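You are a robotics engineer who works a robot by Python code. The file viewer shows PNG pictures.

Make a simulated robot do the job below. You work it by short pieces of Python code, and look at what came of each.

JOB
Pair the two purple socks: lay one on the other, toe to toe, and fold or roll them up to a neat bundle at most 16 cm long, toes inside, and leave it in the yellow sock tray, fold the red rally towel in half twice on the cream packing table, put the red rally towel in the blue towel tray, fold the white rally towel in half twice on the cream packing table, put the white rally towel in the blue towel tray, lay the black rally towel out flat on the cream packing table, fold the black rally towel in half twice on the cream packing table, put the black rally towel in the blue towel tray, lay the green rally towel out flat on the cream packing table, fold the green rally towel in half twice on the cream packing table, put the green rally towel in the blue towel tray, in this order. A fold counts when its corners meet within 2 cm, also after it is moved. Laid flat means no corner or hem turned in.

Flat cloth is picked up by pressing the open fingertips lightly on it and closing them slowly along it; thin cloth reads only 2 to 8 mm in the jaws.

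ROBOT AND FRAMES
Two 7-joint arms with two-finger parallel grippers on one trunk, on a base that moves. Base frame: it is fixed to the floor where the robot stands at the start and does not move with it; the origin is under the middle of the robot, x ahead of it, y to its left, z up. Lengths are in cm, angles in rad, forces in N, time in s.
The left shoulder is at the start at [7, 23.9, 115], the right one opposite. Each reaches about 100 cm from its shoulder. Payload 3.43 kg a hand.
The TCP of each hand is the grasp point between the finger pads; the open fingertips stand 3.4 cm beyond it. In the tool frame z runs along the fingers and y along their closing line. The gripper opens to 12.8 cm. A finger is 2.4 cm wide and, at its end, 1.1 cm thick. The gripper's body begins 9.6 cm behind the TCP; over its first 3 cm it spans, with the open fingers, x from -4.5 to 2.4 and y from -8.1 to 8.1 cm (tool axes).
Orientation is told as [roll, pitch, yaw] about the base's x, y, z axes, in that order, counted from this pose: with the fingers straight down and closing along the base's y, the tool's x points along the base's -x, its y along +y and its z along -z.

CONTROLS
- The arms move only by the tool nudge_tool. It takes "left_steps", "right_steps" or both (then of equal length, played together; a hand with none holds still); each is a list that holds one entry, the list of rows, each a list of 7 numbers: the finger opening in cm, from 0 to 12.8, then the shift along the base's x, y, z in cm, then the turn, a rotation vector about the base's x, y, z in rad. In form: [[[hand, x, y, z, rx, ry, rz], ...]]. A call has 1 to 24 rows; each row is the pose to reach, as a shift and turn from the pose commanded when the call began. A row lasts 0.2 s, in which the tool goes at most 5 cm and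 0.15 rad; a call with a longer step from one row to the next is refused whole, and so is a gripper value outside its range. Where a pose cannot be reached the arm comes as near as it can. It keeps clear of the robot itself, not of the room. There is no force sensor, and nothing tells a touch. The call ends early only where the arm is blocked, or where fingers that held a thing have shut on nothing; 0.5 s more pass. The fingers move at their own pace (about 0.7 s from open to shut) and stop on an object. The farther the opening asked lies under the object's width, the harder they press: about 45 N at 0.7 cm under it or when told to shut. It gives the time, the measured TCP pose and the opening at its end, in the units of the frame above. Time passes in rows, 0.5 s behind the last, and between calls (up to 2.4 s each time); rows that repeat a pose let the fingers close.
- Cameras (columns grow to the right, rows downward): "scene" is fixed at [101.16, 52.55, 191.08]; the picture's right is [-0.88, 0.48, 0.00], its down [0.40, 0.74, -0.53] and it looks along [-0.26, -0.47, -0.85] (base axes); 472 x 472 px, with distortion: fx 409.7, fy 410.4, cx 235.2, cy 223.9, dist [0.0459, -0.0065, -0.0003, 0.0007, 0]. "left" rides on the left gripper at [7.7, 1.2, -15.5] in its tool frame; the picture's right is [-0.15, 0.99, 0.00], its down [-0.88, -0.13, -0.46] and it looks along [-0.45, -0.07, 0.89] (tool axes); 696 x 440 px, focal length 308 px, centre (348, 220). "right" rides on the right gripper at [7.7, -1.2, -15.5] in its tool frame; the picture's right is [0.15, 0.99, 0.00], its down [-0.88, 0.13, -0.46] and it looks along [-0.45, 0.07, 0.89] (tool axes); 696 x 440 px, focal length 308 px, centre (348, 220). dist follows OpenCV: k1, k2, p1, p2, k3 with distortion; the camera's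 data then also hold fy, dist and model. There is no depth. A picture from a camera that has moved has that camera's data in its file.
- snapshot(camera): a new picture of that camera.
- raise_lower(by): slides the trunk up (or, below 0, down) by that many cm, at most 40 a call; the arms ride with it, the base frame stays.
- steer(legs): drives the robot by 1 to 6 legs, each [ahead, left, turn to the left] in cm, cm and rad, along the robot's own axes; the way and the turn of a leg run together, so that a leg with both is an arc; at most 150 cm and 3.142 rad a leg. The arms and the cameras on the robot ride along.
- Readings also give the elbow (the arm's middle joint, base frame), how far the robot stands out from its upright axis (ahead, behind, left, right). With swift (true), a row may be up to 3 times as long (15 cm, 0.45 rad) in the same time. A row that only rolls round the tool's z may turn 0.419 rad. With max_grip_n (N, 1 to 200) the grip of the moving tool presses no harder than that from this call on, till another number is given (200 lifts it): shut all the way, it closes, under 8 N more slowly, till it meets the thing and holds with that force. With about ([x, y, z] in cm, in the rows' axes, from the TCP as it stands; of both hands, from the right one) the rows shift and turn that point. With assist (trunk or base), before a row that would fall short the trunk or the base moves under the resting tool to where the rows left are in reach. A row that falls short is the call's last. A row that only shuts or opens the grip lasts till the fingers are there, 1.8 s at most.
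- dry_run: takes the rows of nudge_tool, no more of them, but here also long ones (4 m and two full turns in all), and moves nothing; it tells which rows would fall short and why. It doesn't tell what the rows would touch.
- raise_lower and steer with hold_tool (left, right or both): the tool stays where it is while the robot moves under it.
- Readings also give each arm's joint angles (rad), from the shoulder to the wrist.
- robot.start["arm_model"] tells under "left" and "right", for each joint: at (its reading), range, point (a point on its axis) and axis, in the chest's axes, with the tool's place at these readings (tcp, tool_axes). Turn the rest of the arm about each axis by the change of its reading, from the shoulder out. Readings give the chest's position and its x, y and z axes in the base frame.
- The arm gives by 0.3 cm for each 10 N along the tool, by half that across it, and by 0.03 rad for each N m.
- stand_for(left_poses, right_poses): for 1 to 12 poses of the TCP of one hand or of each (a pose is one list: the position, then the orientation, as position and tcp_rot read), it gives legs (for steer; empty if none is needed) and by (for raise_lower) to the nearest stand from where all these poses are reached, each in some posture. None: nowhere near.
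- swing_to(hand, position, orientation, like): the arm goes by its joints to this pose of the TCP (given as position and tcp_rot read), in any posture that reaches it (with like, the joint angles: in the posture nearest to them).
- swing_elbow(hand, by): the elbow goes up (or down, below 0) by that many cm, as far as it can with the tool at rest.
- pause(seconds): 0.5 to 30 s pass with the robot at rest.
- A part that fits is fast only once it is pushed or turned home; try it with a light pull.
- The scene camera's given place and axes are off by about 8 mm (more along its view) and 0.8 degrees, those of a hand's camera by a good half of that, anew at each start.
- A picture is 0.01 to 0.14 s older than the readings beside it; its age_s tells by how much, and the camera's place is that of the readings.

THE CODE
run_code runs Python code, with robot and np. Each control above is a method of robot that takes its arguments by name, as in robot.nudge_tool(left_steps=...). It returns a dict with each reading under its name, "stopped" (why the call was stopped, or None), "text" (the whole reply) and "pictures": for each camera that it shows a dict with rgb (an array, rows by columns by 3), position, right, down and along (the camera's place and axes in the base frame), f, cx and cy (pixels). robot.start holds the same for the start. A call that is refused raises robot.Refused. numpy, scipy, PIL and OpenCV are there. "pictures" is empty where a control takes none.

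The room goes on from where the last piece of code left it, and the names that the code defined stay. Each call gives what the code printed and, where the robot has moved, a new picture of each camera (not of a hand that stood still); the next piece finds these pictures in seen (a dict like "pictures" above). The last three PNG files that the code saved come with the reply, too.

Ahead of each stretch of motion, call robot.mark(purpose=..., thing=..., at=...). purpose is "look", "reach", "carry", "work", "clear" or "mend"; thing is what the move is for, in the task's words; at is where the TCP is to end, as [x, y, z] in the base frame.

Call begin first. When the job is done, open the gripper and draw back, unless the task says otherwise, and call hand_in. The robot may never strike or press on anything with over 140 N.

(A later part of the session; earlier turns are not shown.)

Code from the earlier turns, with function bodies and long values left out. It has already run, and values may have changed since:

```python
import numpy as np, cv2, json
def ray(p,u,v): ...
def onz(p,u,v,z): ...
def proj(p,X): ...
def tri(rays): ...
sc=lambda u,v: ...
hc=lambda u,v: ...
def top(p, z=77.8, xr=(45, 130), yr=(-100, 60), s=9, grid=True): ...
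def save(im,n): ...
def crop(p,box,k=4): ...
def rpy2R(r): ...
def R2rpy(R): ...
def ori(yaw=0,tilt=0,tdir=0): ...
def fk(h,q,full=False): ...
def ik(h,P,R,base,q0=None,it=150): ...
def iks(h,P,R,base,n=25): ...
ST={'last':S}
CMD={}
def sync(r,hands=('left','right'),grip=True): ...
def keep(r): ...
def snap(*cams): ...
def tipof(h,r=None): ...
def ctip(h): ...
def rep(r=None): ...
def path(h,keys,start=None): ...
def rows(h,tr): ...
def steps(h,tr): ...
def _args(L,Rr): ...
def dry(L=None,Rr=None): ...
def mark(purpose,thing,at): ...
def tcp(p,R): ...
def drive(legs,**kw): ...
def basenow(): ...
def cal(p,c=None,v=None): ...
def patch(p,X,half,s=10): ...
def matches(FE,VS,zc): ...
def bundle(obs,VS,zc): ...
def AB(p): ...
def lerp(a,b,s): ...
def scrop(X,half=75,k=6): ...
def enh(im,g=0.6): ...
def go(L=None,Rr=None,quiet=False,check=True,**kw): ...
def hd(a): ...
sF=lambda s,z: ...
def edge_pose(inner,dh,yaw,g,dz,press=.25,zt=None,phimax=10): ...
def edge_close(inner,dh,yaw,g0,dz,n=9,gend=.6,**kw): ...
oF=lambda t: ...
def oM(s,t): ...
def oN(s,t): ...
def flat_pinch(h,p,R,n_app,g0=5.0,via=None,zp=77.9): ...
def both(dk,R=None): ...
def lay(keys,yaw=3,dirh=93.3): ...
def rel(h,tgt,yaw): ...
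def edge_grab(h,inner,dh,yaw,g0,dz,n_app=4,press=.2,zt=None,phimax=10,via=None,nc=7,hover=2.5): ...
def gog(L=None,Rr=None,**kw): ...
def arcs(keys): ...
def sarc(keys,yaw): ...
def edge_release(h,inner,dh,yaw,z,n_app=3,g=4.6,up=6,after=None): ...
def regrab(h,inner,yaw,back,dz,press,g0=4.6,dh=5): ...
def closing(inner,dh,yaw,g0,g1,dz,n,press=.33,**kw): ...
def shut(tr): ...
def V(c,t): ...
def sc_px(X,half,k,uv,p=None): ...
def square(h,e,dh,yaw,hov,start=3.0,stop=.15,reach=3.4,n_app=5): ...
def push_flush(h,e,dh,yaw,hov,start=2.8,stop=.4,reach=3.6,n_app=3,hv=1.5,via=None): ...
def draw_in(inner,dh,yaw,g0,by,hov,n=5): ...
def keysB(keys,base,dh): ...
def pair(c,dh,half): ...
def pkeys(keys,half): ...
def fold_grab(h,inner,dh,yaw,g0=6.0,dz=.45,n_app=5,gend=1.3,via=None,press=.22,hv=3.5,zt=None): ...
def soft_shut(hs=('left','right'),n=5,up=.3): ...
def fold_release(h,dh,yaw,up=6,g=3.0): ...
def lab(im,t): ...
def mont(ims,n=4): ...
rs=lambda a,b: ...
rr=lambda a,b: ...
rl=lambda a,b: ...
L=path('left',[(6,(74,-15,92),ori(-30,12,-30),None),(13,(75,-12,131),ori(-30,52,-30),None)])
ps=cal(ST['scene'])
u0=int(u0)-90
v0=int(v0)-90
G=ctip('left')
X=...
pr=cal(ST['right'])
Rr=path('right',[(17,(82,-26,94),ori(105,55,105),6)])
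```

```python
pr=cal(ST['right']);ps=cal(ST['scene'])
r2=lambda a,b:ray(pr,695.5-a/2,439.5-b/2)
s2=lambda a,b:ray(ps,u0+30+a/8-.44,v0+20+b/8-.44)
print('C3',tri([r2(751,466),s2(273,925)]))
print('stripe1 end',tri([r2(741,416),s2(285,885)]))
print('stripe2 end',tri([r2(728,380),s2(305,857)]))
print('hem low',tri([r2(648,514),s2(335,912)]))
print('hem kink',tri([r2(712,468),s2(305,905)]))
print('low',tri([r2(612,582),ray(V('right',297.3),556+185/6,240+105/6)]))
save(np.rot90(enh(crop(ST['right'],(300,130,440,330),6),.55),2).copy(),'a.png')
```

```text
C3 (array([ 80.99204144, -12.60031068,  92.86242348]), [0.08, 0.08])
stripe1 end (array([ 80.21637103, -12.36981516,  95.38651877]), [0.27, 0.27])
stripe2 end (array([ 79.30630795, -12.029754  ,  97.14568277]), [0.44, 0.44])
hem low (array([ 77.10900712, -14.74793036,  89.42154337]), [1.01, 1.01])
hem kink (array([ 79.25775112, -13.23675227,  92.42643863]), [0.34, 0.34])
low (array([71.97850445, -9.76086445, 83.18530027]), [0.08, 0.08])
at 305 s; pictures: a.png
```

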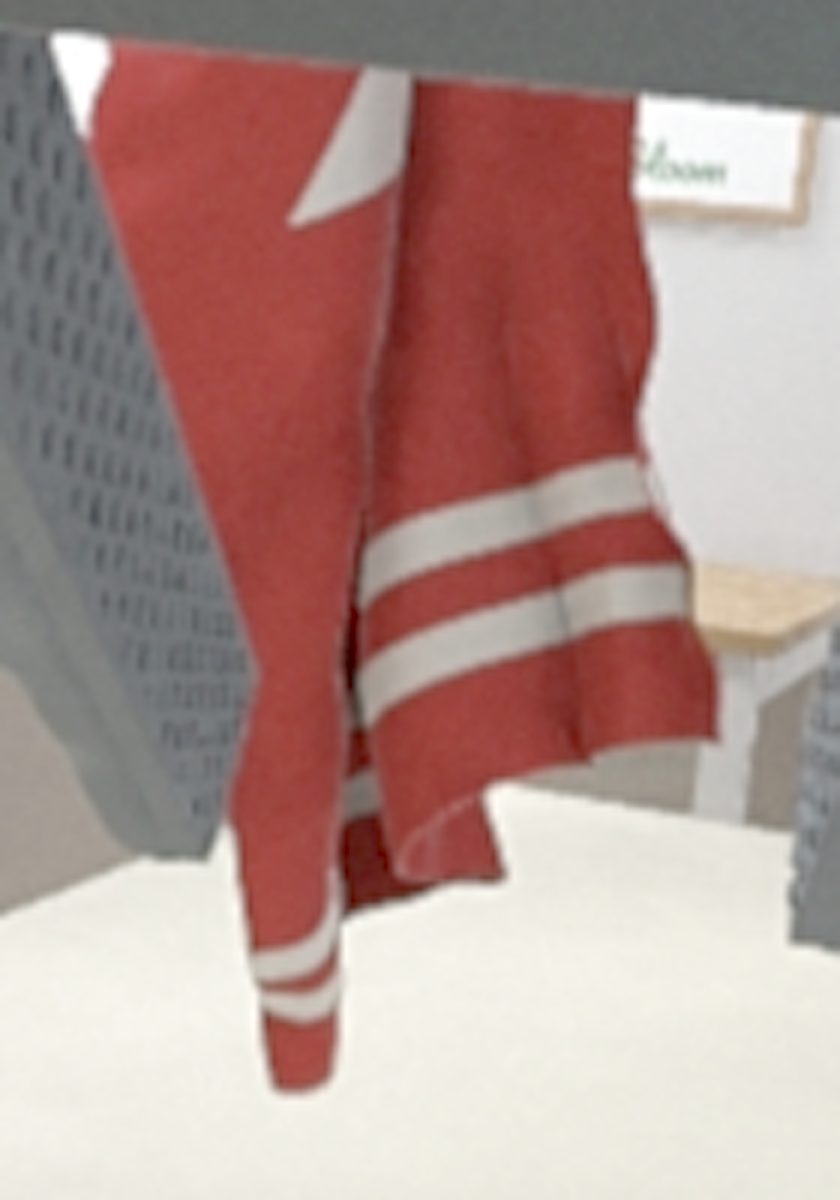

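```python
mark('mend','red rally towel',(78.5,-26.5,98))
L=path('left',[(12,(69,-14,131),ori(-90,55,-90),None),(2,None,None,None)])
Rr=path('right',[(12,(77.2,-25.2,96),ori(135,55,135),4.5),(2,None,None,None)])
print(steps('left',L),steps('right',Rr))
go(L,Rr,max_grip_n=20)
snap()
save(np.rot90(enh(crop(ST['right'],(220,100,480,330),5),.6),2).copy(),'a.png')
ps=cal(ST['scene']);u0,v0=proj(ps,(71,-18,95));u0=int(u0)-50;v0=int(v0)-70
save(enh(crop(ST['scene'],(u0,v0,u0+100,v0+120),10),.6),'b.png')
```

```text
(np.float64(0.78), 0.087) (np.float64(0.69), 0.044)
t 308.2 stopped None base [18.73, -25.32, -0.004] chest z 114.79
  left tip [ 69.   -13.89 130.93] err [ 0.    0.11 -0.08] [-0.003  0.001  0.   ] grip 0.21 q [ 1.9   0.89 -1.1   1.77  2.4  -1.32 -0.4 ] elb [53.4, 29.9, 125.5]
  right tip [ 77.27 -25.14  95.9 ] err [ 0.06  0.05 -0.09] [-0.003 -0.    -0.007] grip 4.62 q [ 1.4   0.38 -1.32  1.19  2.31 -1.64 -1.48] elb [66.2, -62.1, 108.6]
at 309 s; pictures: scene, right, left, a.png, b.png
```

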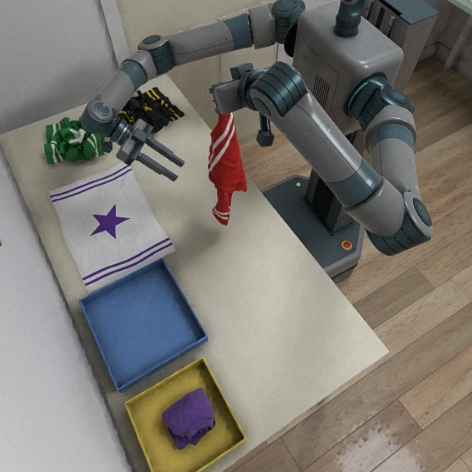

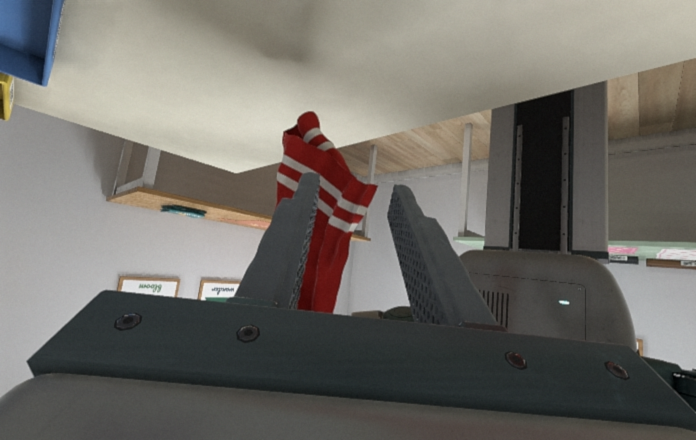

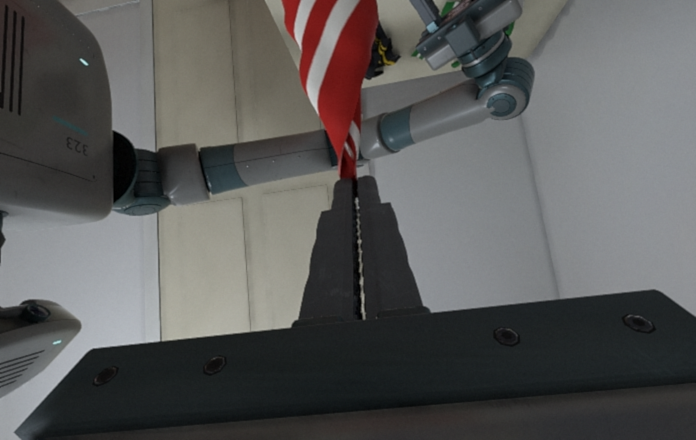

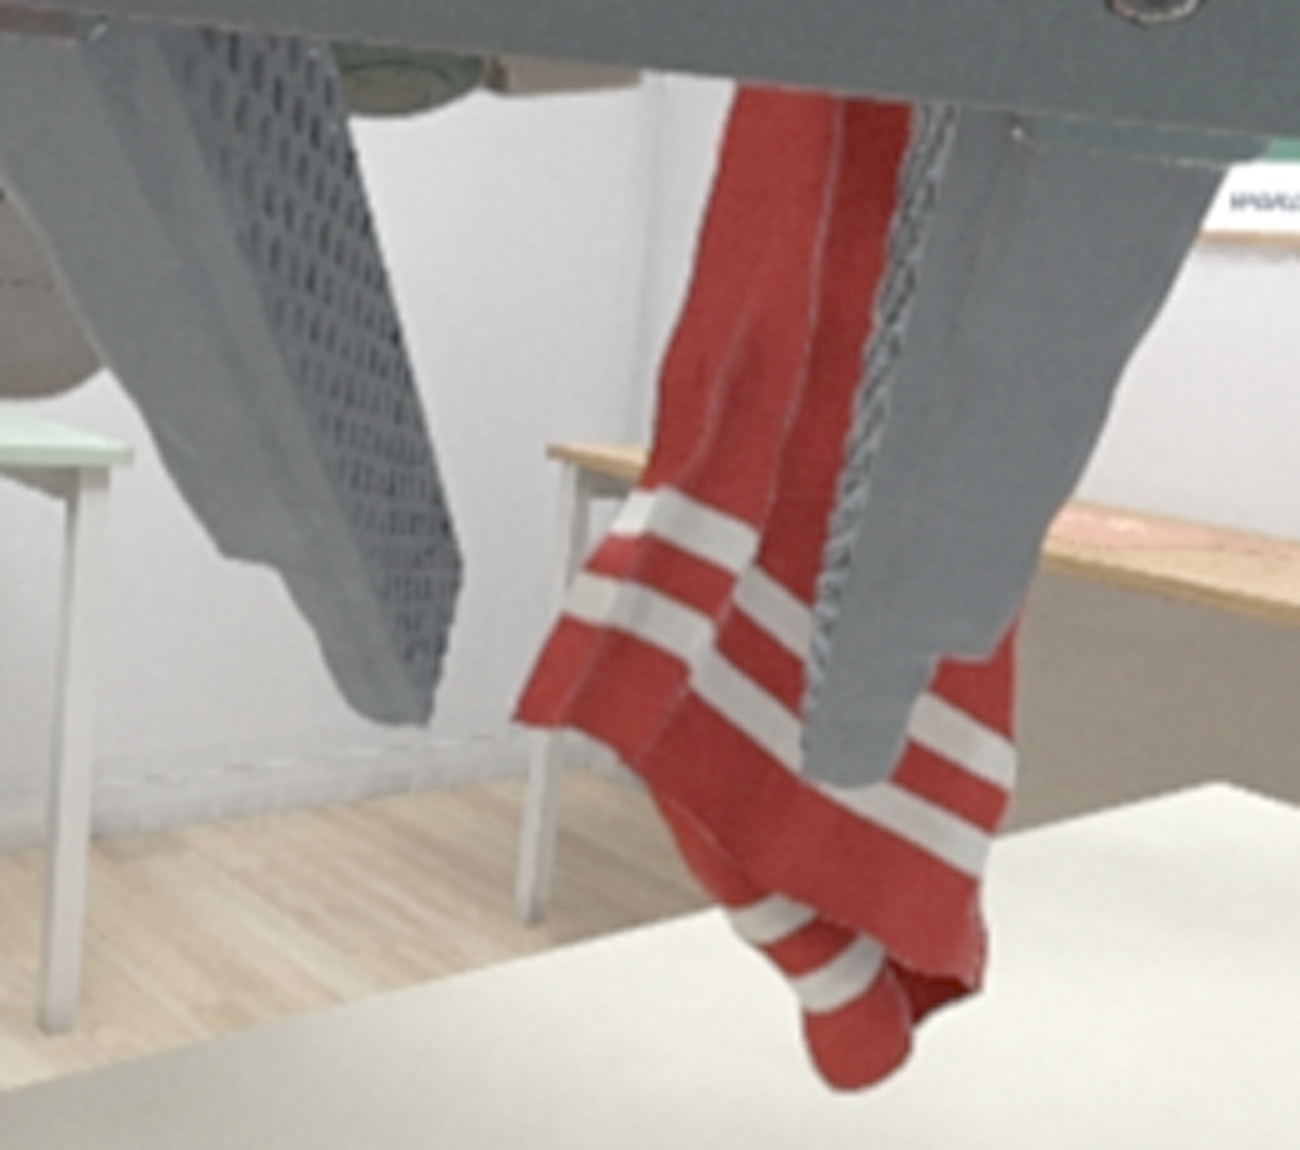

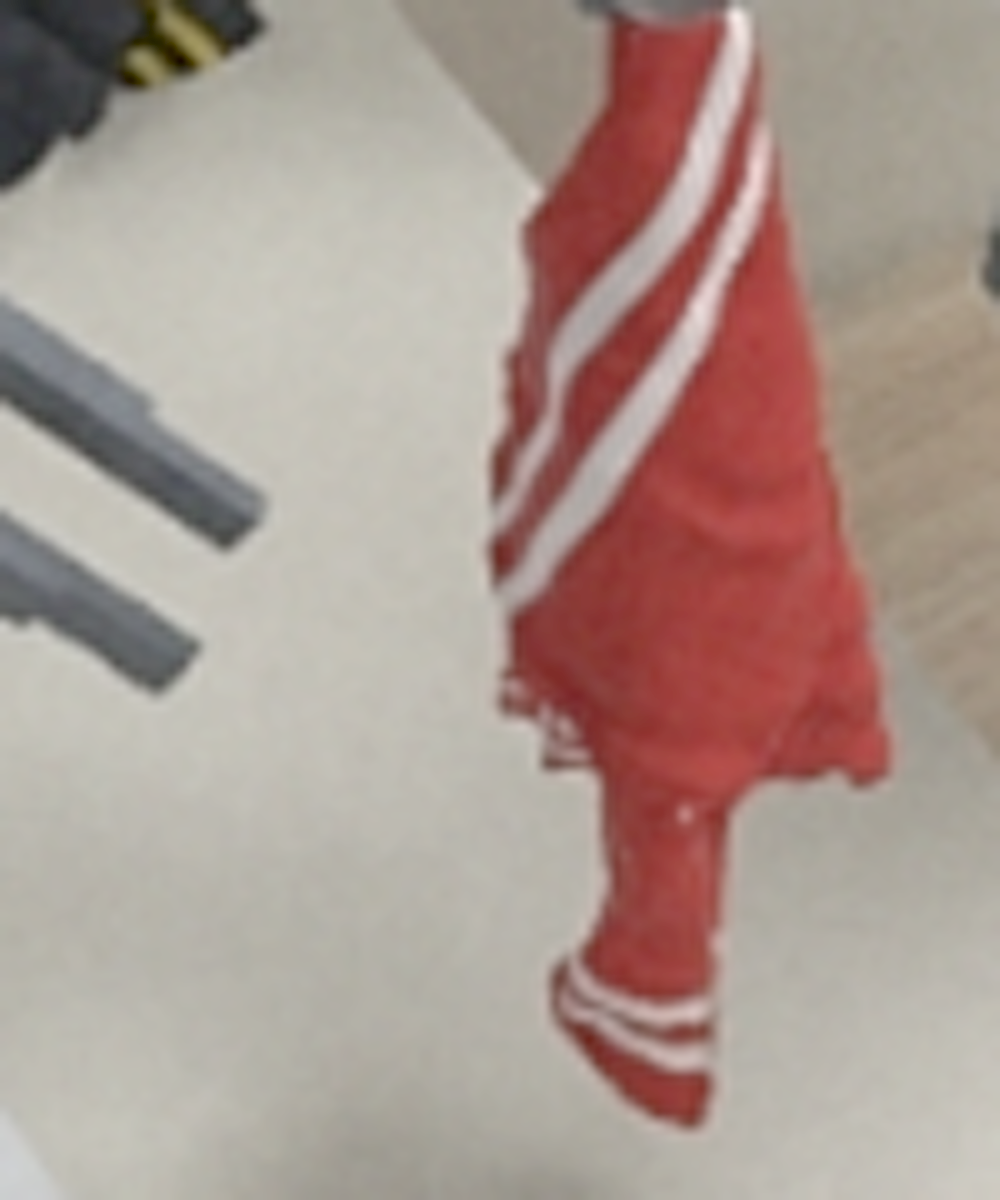

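```python
old=ST['right']['rgb'].copy()
snap('right','scene')
print(np.abs(old.astype(int)-ST['right']['rgb']).mean())
pr=cal(ST['right']);ps=cal(ST['scene'])
r2=lambda a,b:ray(pr,479.5-a/5,329.5-b/5)
s2=lambda a,b:ray(ps,u0+a/10-.45,v0+b/10-.45)
print('C3',tri([r2(513,720),s2(503,712)]))
print('k',tri([r2(630,765),s2(545,768)]))
o,d=r2(513,720)
for D in (18,20,22,24,26,28): X=o+d*D;print(X.round(1),((proj(ps,X)-[u0,v0]+.45)*10).round(),round(np.linalg.norm(X-ctip('left')),1))
save(np.rot90(enh(crop(ST['right'],(220,100,480,330),5),.6),2).copy(),'a.png')
```

```text
1.3402799547196098
C3 (array([ 69.85567648, -20.72329471,  92.45297922]), [0.9, 0.9])
k (array([ 69.85744816, -18.21646773,  91.6814936 ]), [0.39, 0.39])
[ 78.2 -27.8  96. ] [151. 552.] 38.8
[ 76.7 -26.7  95.4] [215. 570.] 38.5
[ 75.1 -25.5  94.9] [280. 588.] 38.4
[ 73.6 -24.4  94.4] [344. 606.] 38.3
[ 72.  -23.2  93.9] [408. 624.] 38.4
[ 70.5 -22.1  93.4] [472. 642.] 38.5
at 309 s; pictures: a.png
```

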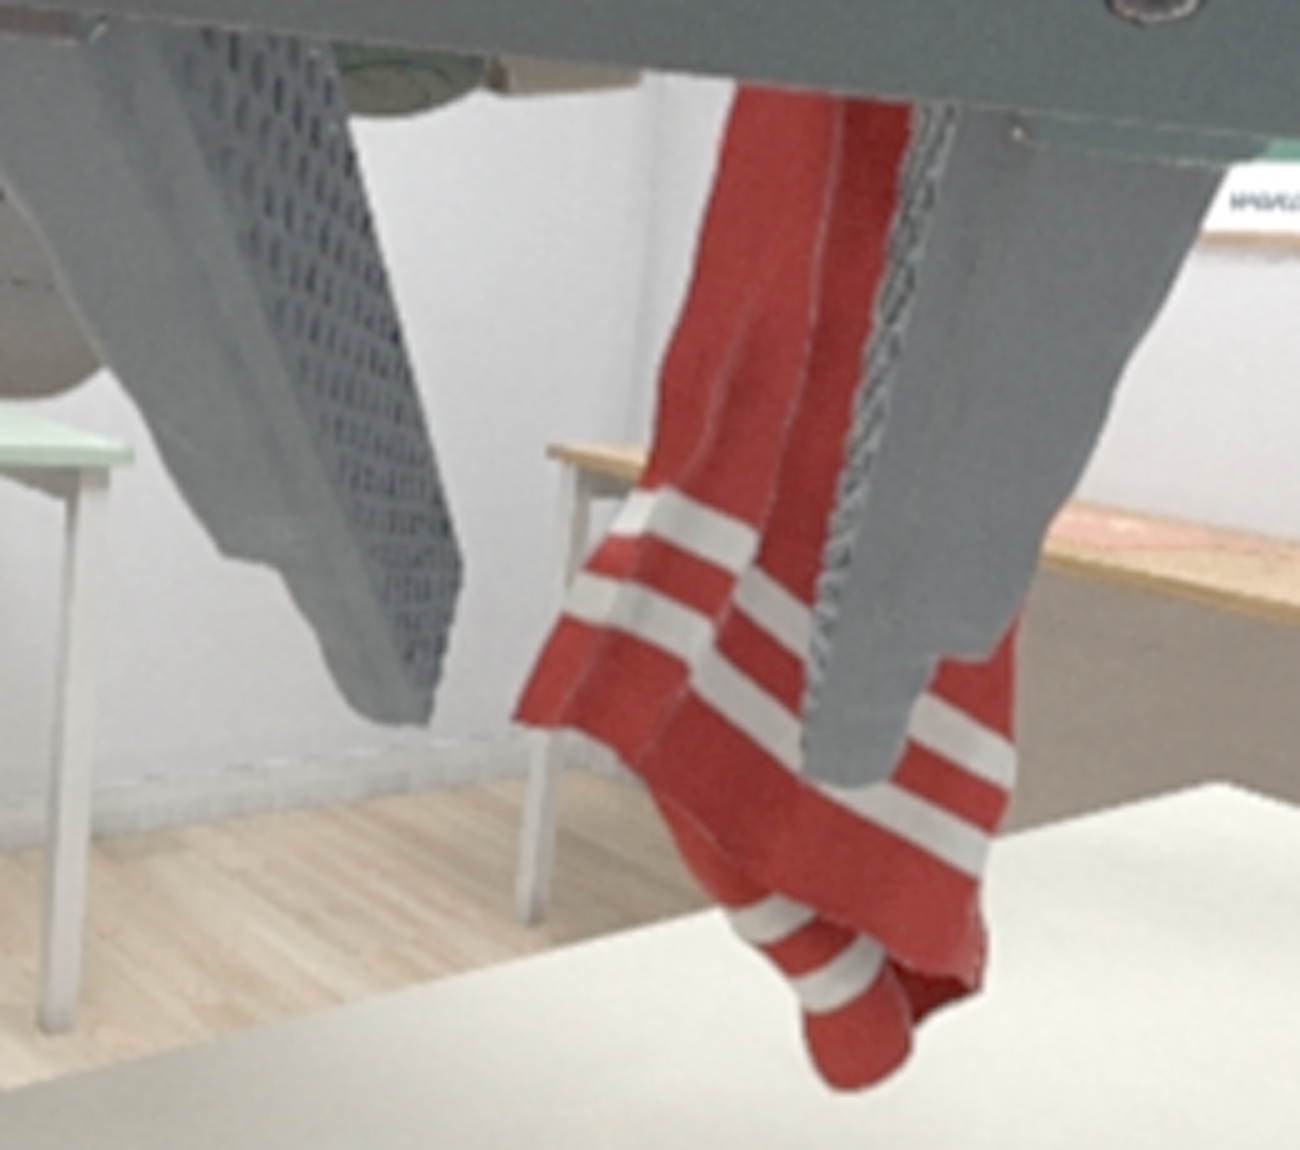

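```python
prA=cal(ST['right']);rayA=r2(513,720);rayA2=r2(622,515)
R1=ori(108,55,108);T=np.array([68.8,-18.3,94.7])
mark('mend','red rally towel',tcp(T,R1))
Rr=path('right',[(7,T-R1[:,2]*4.5,R1,4.0)])
go(None,Rr)
snap('right')
save(np.rot90(enh(crop(ST['right'],(220,100,480,330),5),.6),2).copy(),'a.png')
```

```text
t 311.3 stopped None base [18.73, -25.32, -0.004] chest z 114.81
  left tip [ 68.98 -14.02 130.97] err [-0.02 -0.02 -0.04] [-0.003  0.001  0.   ] grip 0.21 q [ 1.89  0.89 -1.1   1.77  2.4  -1.32 -0.4 ] elb [53.4, 29.9, 125.6]
  right tip [ 69.96 -21.82  97.22] err [ 0.01 -0.03 -0.07] [ 0.002  0.003 -0.004] grip 4.02 q [ 1.39  0.65 -1.37  1.87  2.14 -0.98 -0.86] elb [61.0, -72.9, 109.0]
at 312 s; pictures: scene, right, a.png
```

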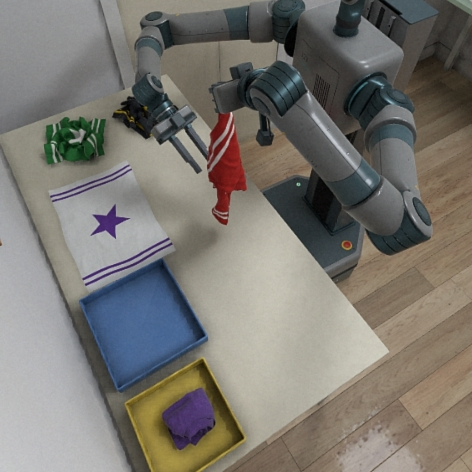

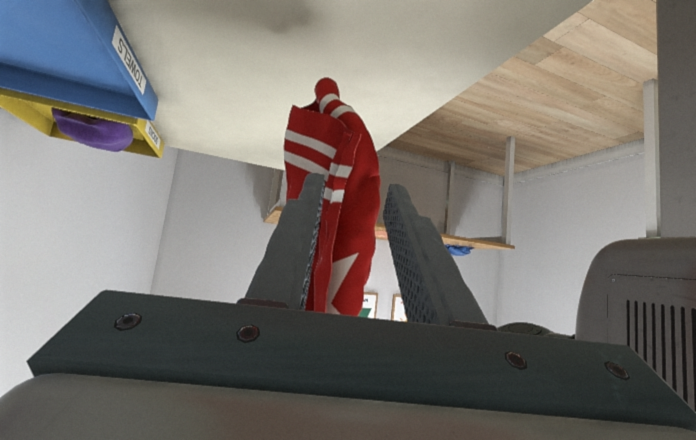

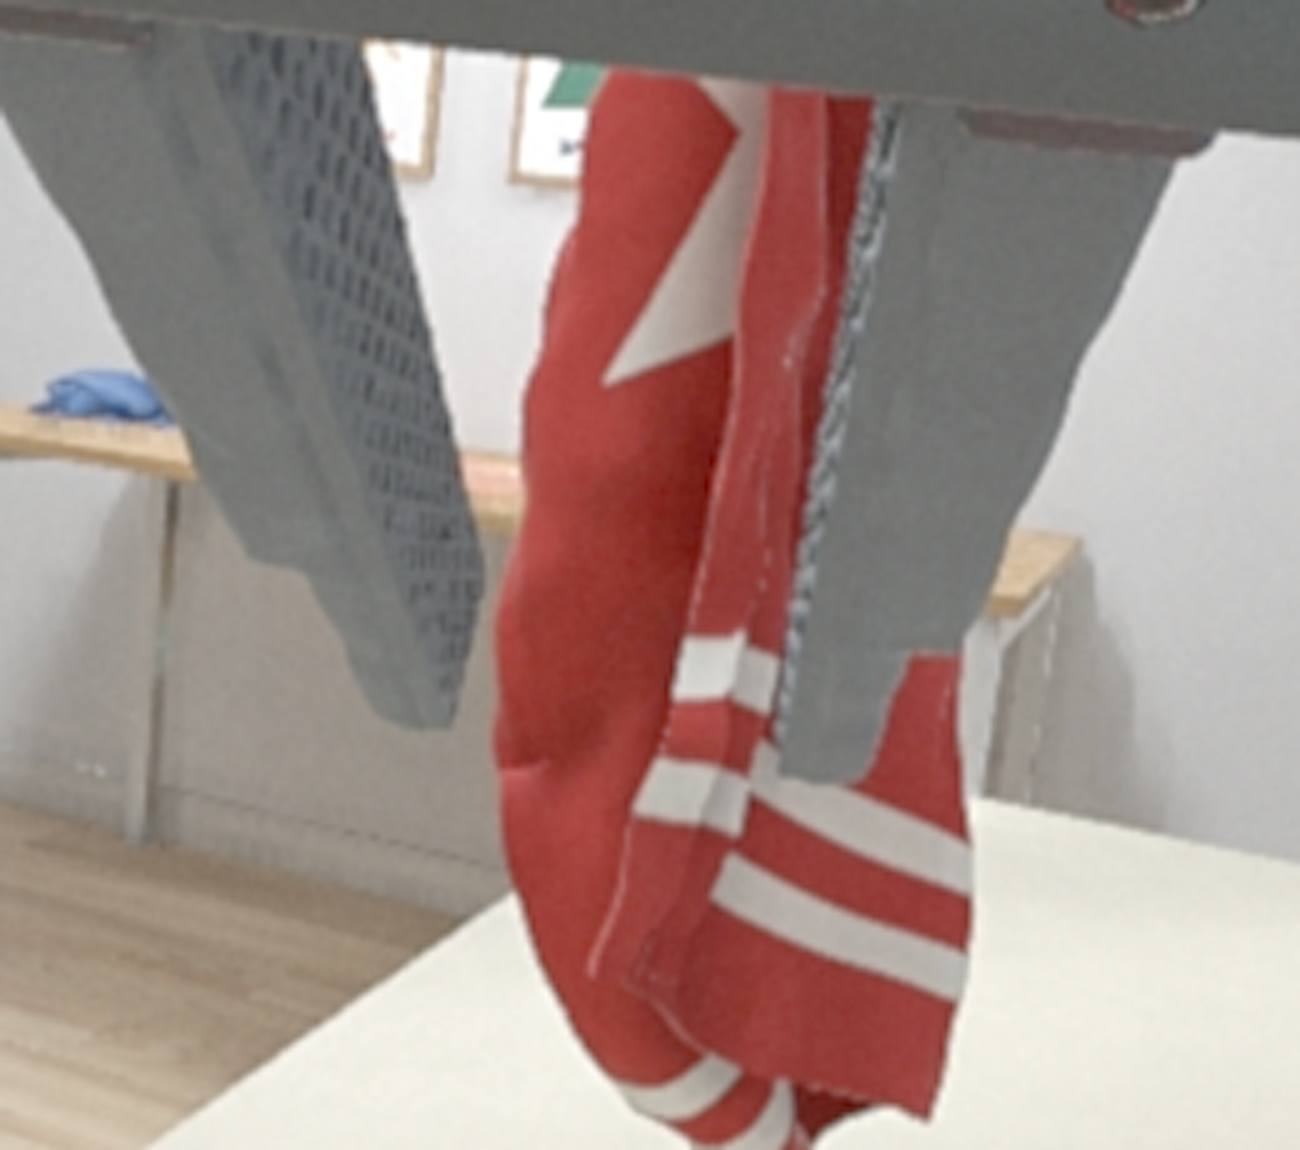

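```python
rep()
pr=cal(ST['right'])
rA=lambda a,b:ray(prA,479.5-a/5,329.5-b/5)
rB=lambda a,b:ray(pr,479.5-a/5,329.5-b/5)
PT={}
for n,a,b in [('C3',(513,720),(590,976)),('s1lo',(562,612),(633,816)),('s1hi',(580,572),(655,757)),('s2lo',(607,530),(672,700)),('s2hi',(635,492),(683,638)),('s1 ridge lo',(692,670),(740,838)),('hem end',(980,992),(930,1118))]:
    X,e=tri([rA(*a),rB(*b)]);PT[n]=X
    print(n,X.round(2),e,'in tool',((X-ctip('right'))@CMD['right'][1]).round(2))
```

```text
t 311.3 stopped None base [18.73, -25.32, -0.004] chest z 114.81
  left tip [ 68.98 -14.02 130.97] err [-0.02 -0.02 -0.04] [-0.003  0.001  0.   ] grip 0.21 q [ 1.89  0.89 -1.1   1.77  2.4  -1.32 -0.4 ] elb [53.4, 29.9, 125.6]
  right tip [ 69.96 -21.82  97.22] err [ 0.01 -0.03 -0.07] [ 0.002  0.003 -0.004] grip 4.02 q [ 1.39  0.65 -1.37  1.87  2.14 -0.98 -0.86] elb [61.0, -72.9, 109.0]
C3 [ 69.63 -21.48  93.05] [0.05, 0.05] in tool [3.23 0.19 2.76]
s1lo [ 69.64 -20.59  95.1 ] [0.02, 0.02] in tool [ 1.07 -0.09  2.27]
s1hi [ 69.78 -20.37  95.92] [0.0, 0.0] in tool [ 0.3  -0.29  1.94]
s2lo [ 69.72 -19.79  96.68] [0.03, 0.03] in tool [-0.64 -0.41  1.97]
s2hi [ 69.47 -18.99  97.41] [0.0, 0.0] in tool [-1.73 -0.43  2.24]
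s1 ridge lo [ 70.33 -17.69  94.07] [0.07, 0.07] in tool [ 0.46 -1.65  4.95]
hem end [72.69 -9.8  86.58] [0.0, 0.0] in tool [ 2.71 -6.33 14.8 ]
at 312 s; pictures: none, as the robot has not moved
```

```python
R1=CMD['right'][1];T=ctip('right')+R1@np.array([.5,-.5,4.0])
mark('mend','red rally towel',tcp(T,R1))
Rr=path('right',[(5,T,R1,3.2),(5,T+R1[:,2]*.05,None,0.6),(2,T,None,0.0)])
go(None,Rr,max_grip_n=20)
snap('right')
save(np.rot90(enh(crop(ST['right'],(220,100,480,330),4),.6),2).copy(),'a.png')
L=path('left',[(8,(72.5,-2,124),ori(-130,35,-110),None),(8,(76,4,111.5),ori(-175,15,-110),None)])
Rr=path('right',[(8,(72.6,-27,101),ori(99,30,99),None),(8,(76,-32.5,111.5),ori(90,0,90),None)])
print([round(np.linalg.norm(a[0]-b[0]),1) for a,b in zip(L,Rr)])
dry(L,Rr);
```

```text
t 320.5 stopped None base [18.73, -25.32, -0.004] chest z 114.81
  left tip [ 69.01 -13.99 130.95] err [ 0.01  0.01 -0.06] [-0.003  0.001  0.   ] grip 0.21 q [ 1.89  0.89 -1.1   1.77  2.4  -1.32 -0.4 ] elb [53.4, 29.9, 125.6]
  right tip [ 69.48 -18.78  94.46] err [-0.    0.03 -0.13] [ 0.001  0.004 -0.001] grip 0.18 q [ 1.35  0.59 -1.4   1.87  2.07 -0.93 -0.83] elb [62.1, -70.7, 107.4]
[np.float64(36.1), np.float64(35.6), np.float64(35.1), np.float64(34.7), np.float64(34.4), np.float64(34.2), np.float64(34.1), np.float64(34.0), np.float64(33.9), np.float64(33.9), np.float64(34.0), np.float64(34.2), np.float64(34.5), np.float64(35.0), np.float64(35.7), np.float64(36.5)]
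dry 16 {'left': (np.float64(1.91), 0.107), 'right': (np.float64(1.64), 0.068)} every row is in reach
at 321 s; pictures: scene, right, a.png
```

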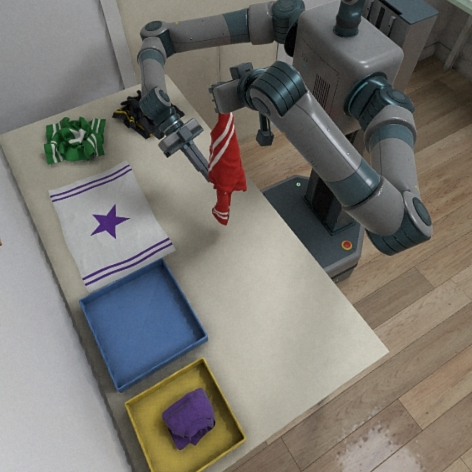

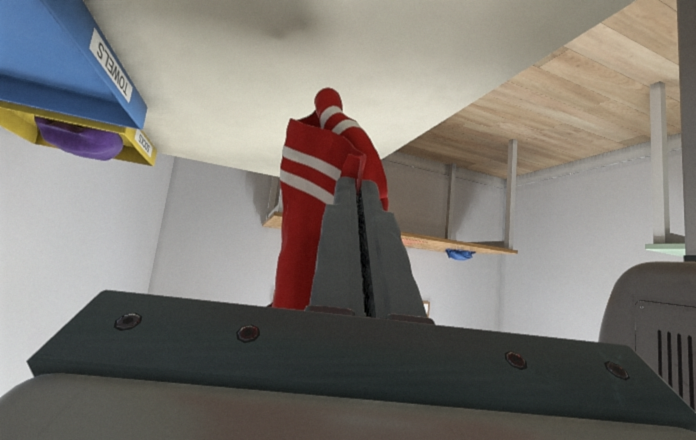

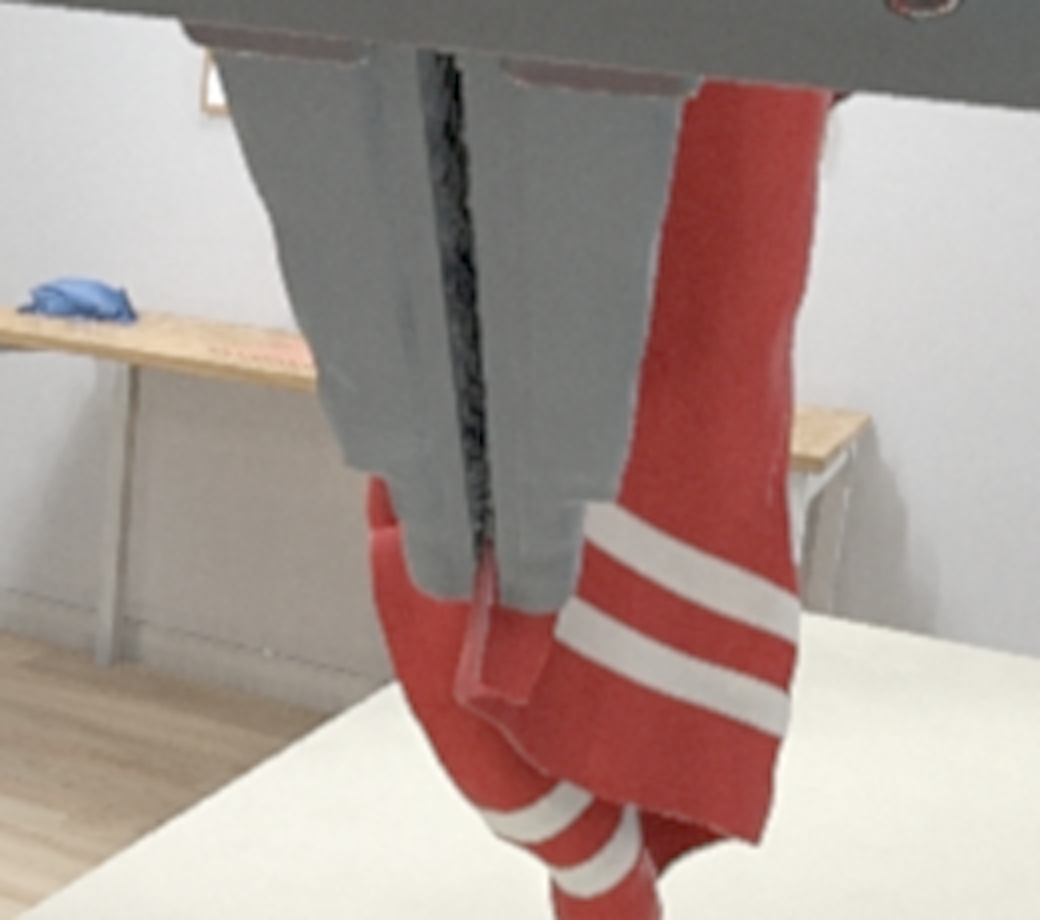

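```python
mark('mend','red rally towel',(76,-32.5,115))
go(L,Rr,max_grip_n=20)
snap()
save(enh(scrop((76,-14,100),100,5),.7),'a.png')
```

```text
t 324.5 stopped None base [18.73, -25.32, -0.004] chest z 114.78
  left tip [ 75.98   3.97 111.39] err [-0.02 -0.03 -0.11] [-0.003 -0.003 -0.009] grip 0.21 q [ 1.9   0.9  -1.44  1.62  2.05 -1.82 -2.21] elb [53.5, 29.99, 124.7]
  right tip [ 76.06 -32.32 111.43] err [ 0.05  0.18 -0.07] [ 0.    -0.002  0.002] grip 0.21 q [ 2.06  0.4  -1.64  1.63  2.02 -1.67 -0.34] elb [61.6, -63.0, 133.8]
at 326 s; pictures: scene, right, left, a.png
```

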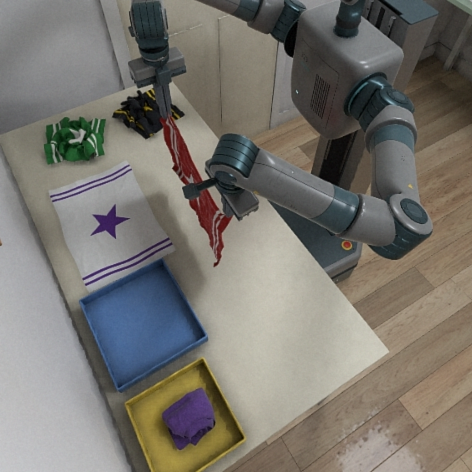

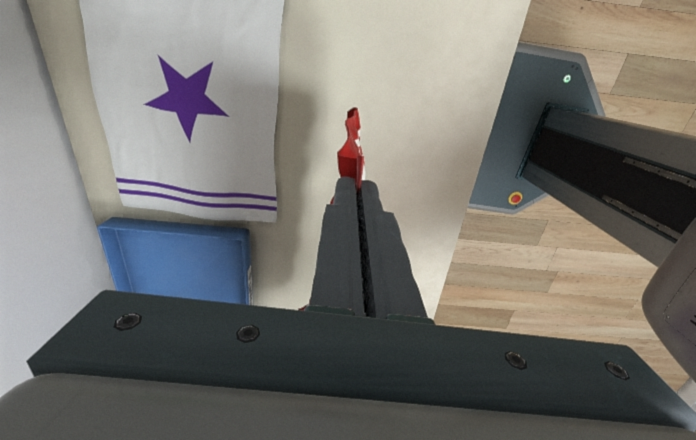

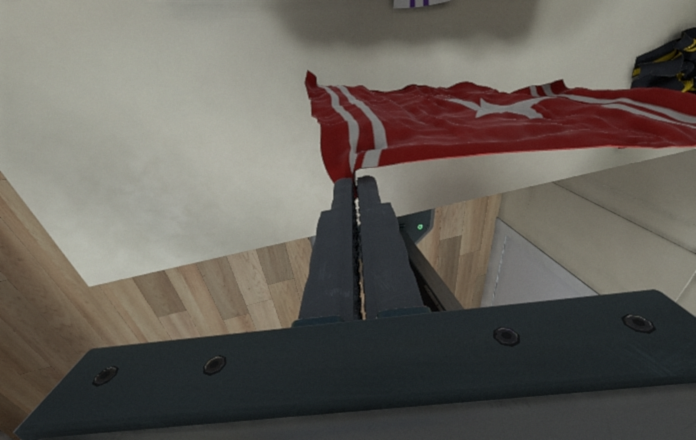

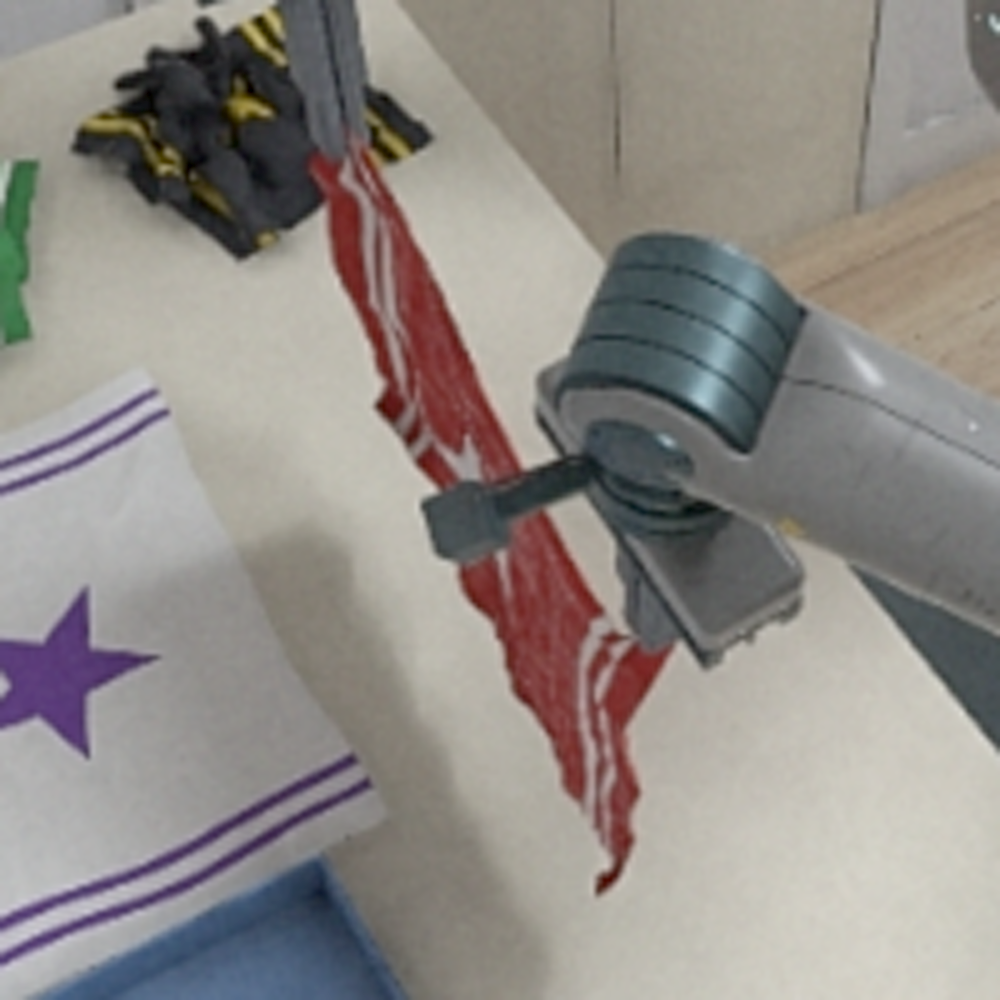

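```python
mark('work','red rally towel',(70,-33,96.5))
ks=[(5,83,108.5),(3,81.5,104.5),(4,75.5,98.3),(5,69.5,93)]
L=path('left',[(n,(x,4.8,z),ori(-175,12,-120),None) for n,x,z in ks])
Rr=path('right',[(n,(x,-33,z-.8),ori(90,0,90),None) for n,x,z in ks])
go(L,Rr,max_grip_n=20)
snap()
save(enh(top(cal(ST['scene']),78.2,xr=(55,92),yr=(-45,15),s=20),.7),'a.png')
save(enh(top(cal(ST['left']),78.2,xr=(55,92),yr=(-45,15),s=20),.7),'b.png')
save(enh(top(cal(ST['right']),78.2,xr=(55,92),yr=(-45,15),s=20),.7),'c.png')
```

```text
t 330.2 stopped None base [18.73, -25.32, -0.004] chest z 114.86
  left tip [69.44  4.62 92.88] err [-0.06 -0.17 -0.12] [-0.002 -0.003 -0.008] grip 0.36 q [ 1.64  1.07 -1.53  2.    1.83 -1.56 -2.12] elb [49.4, 34.6, 116.7]
  right tip [ 69.6  -32.77  92.22] err [0.08 0.22 0.02] [ 0.002 -0.005  0.002] grip 0.21 q [ 1.84  0.47 -1.78  2.03  1.74 -1.39 -0.05] elb [64.0, -66.0, 124.8]
at 331 s; pictures: scene, right, left, a.png, b.png, c.png
```

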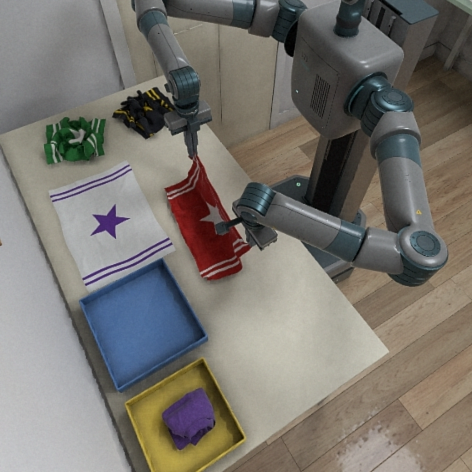

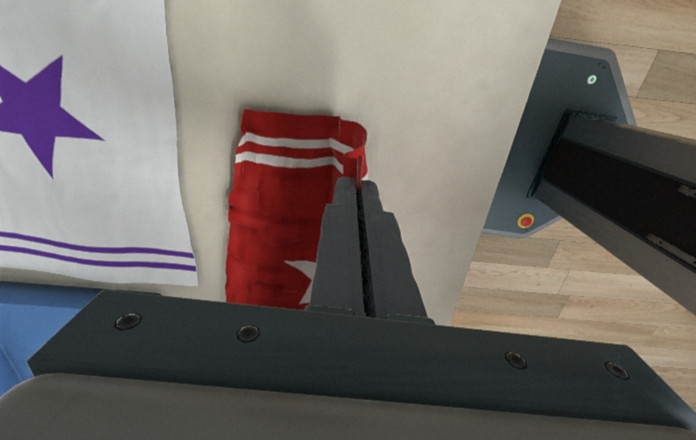

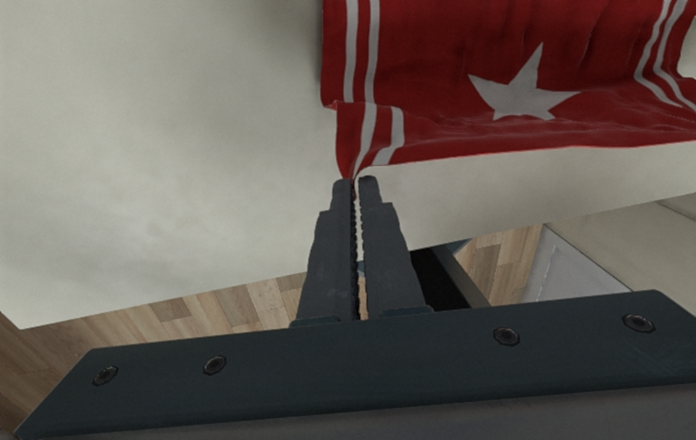

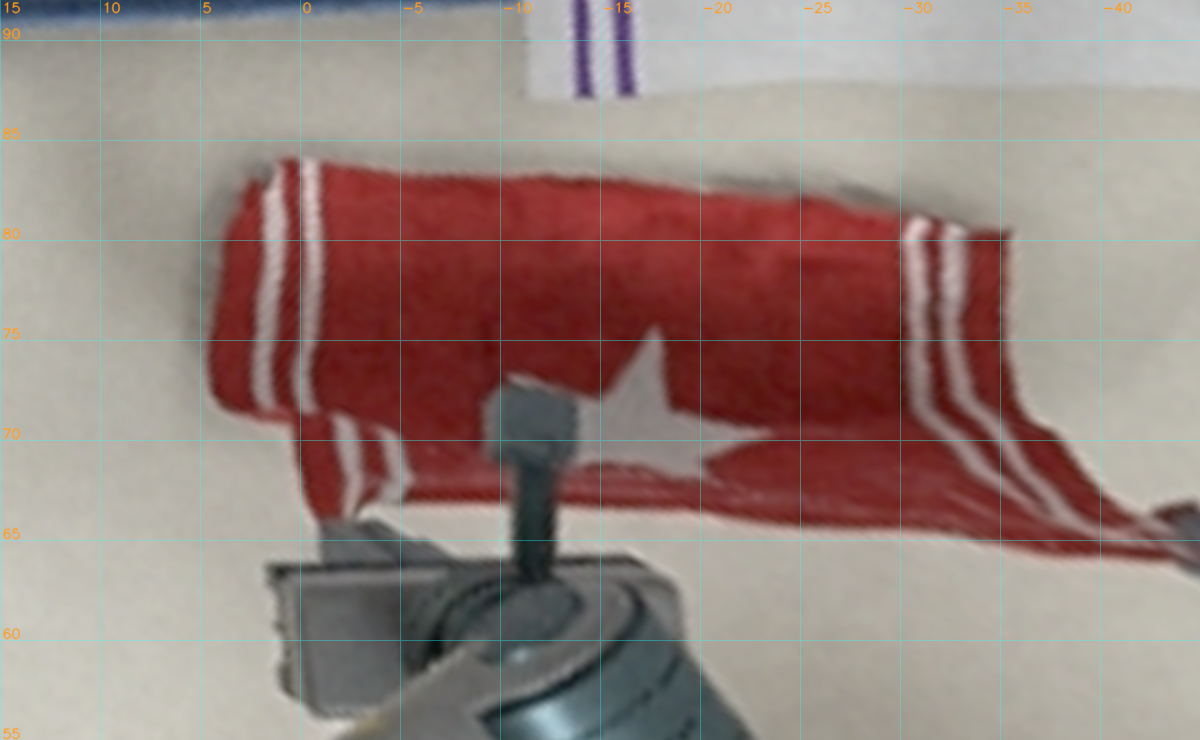

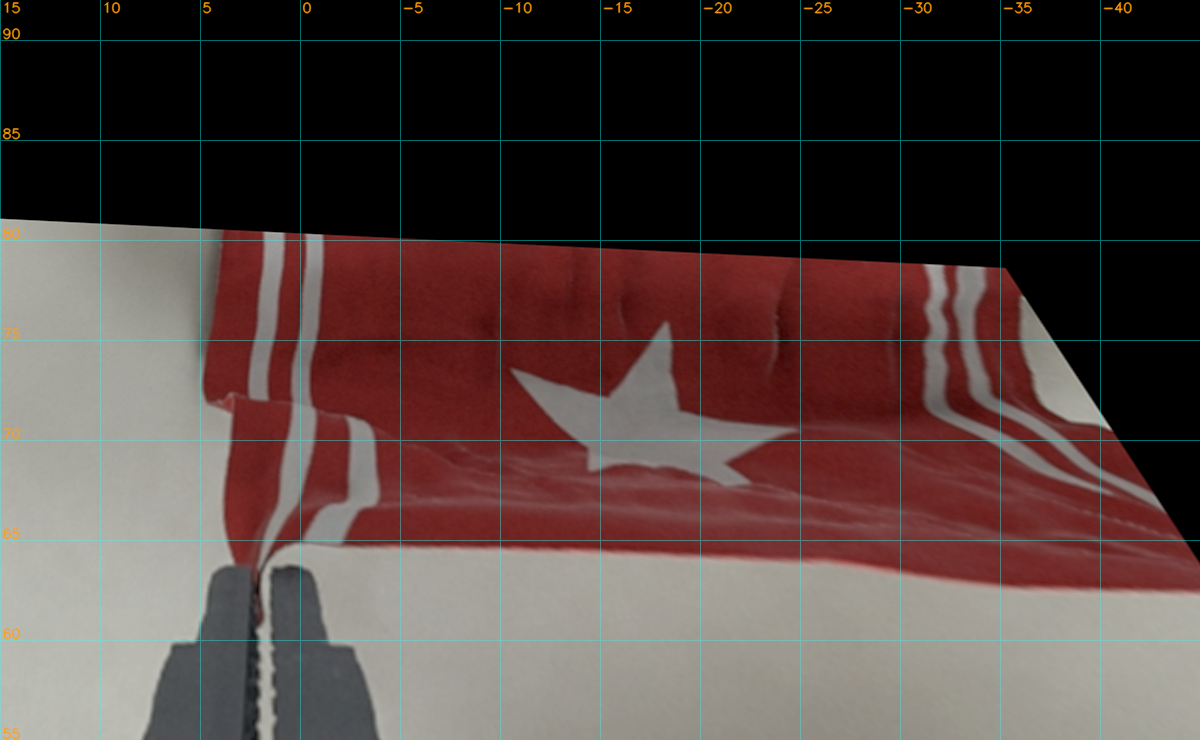

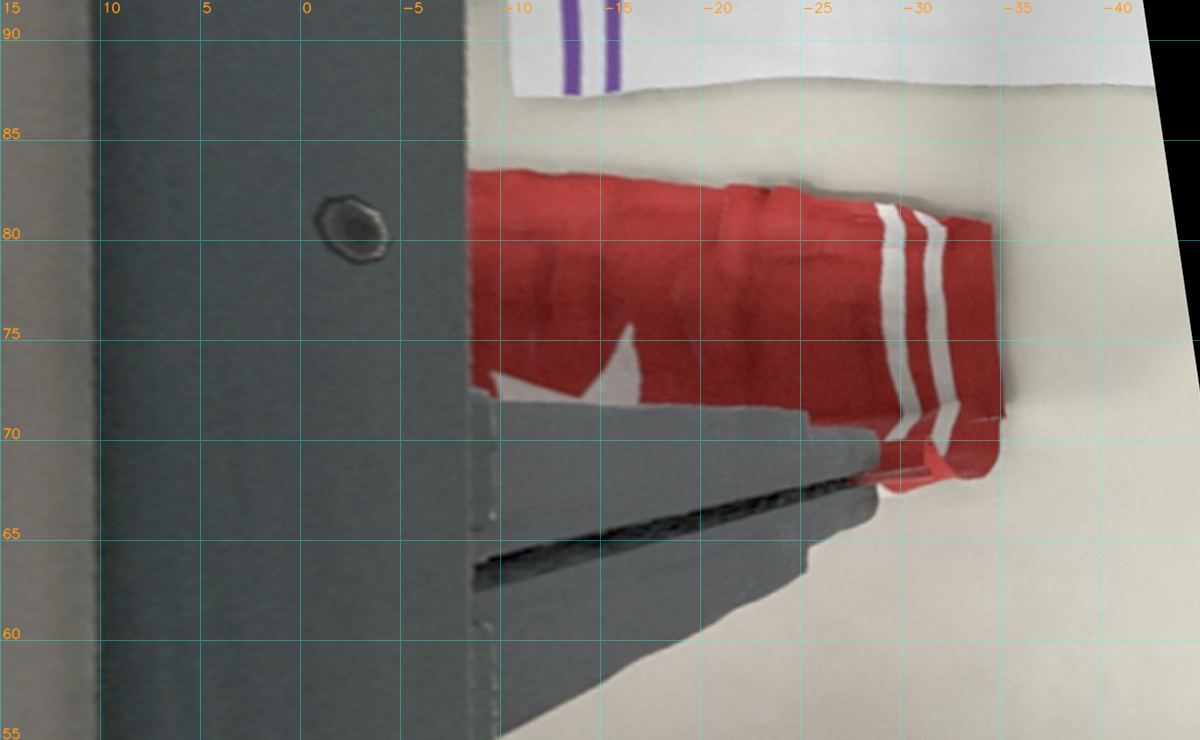

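```python
mark('work','red rally towel',(77,-32.8,87))
L=path('left',[(4,(75,4.1,91.3),None,None),(5,(79.3,3.9,85),ori(-175,14,-160),None)])
Rr=path('right',[(4,(73.3,-32.9,90.3),ori(87,8,177),None),(5,(76.3,-33,84),ori(86,18,176),None)])
go(L,Rr,max_grip_n=20)
snap()
save(enh(top(cal(ST['scene']),78.4,xr=(60,92),yr=(-45,15),s=22),.7),'a.png')
save(enh(crop(ST['left'],(200,0,520,260),4),.6),'b.png')
save(enh(crop(ST['right'],(200,40,520,300),4),.6),'c.png')
```

```text
t 333.0 stopped None base [18.73, -25.32, -0.004] chest z 114.21
  left tip [79.19  3.83 84.8 ] err [-0.1  -0.06 -0.2 ] [-0.006  0.003 -0.007] grip 0.3 q [ 1.57  0.8  -1.64  1.55  1.79 -1.6  -2.31] elb [58.3, 26.9, 113.9]
  right tip [ 76.32 -32.84  83.95] err [ 0.    0.14 -0.04] [ 0.005 -0.006 -0.004] grip 0.21 q [ 1.64  0.37 -1.8   1.51  1.93 -1.48 -0.42] elb [66.6, -62.0, 116.4]
at 333 s; pictures: scene, right, left, a.png, b.png, c.png
```

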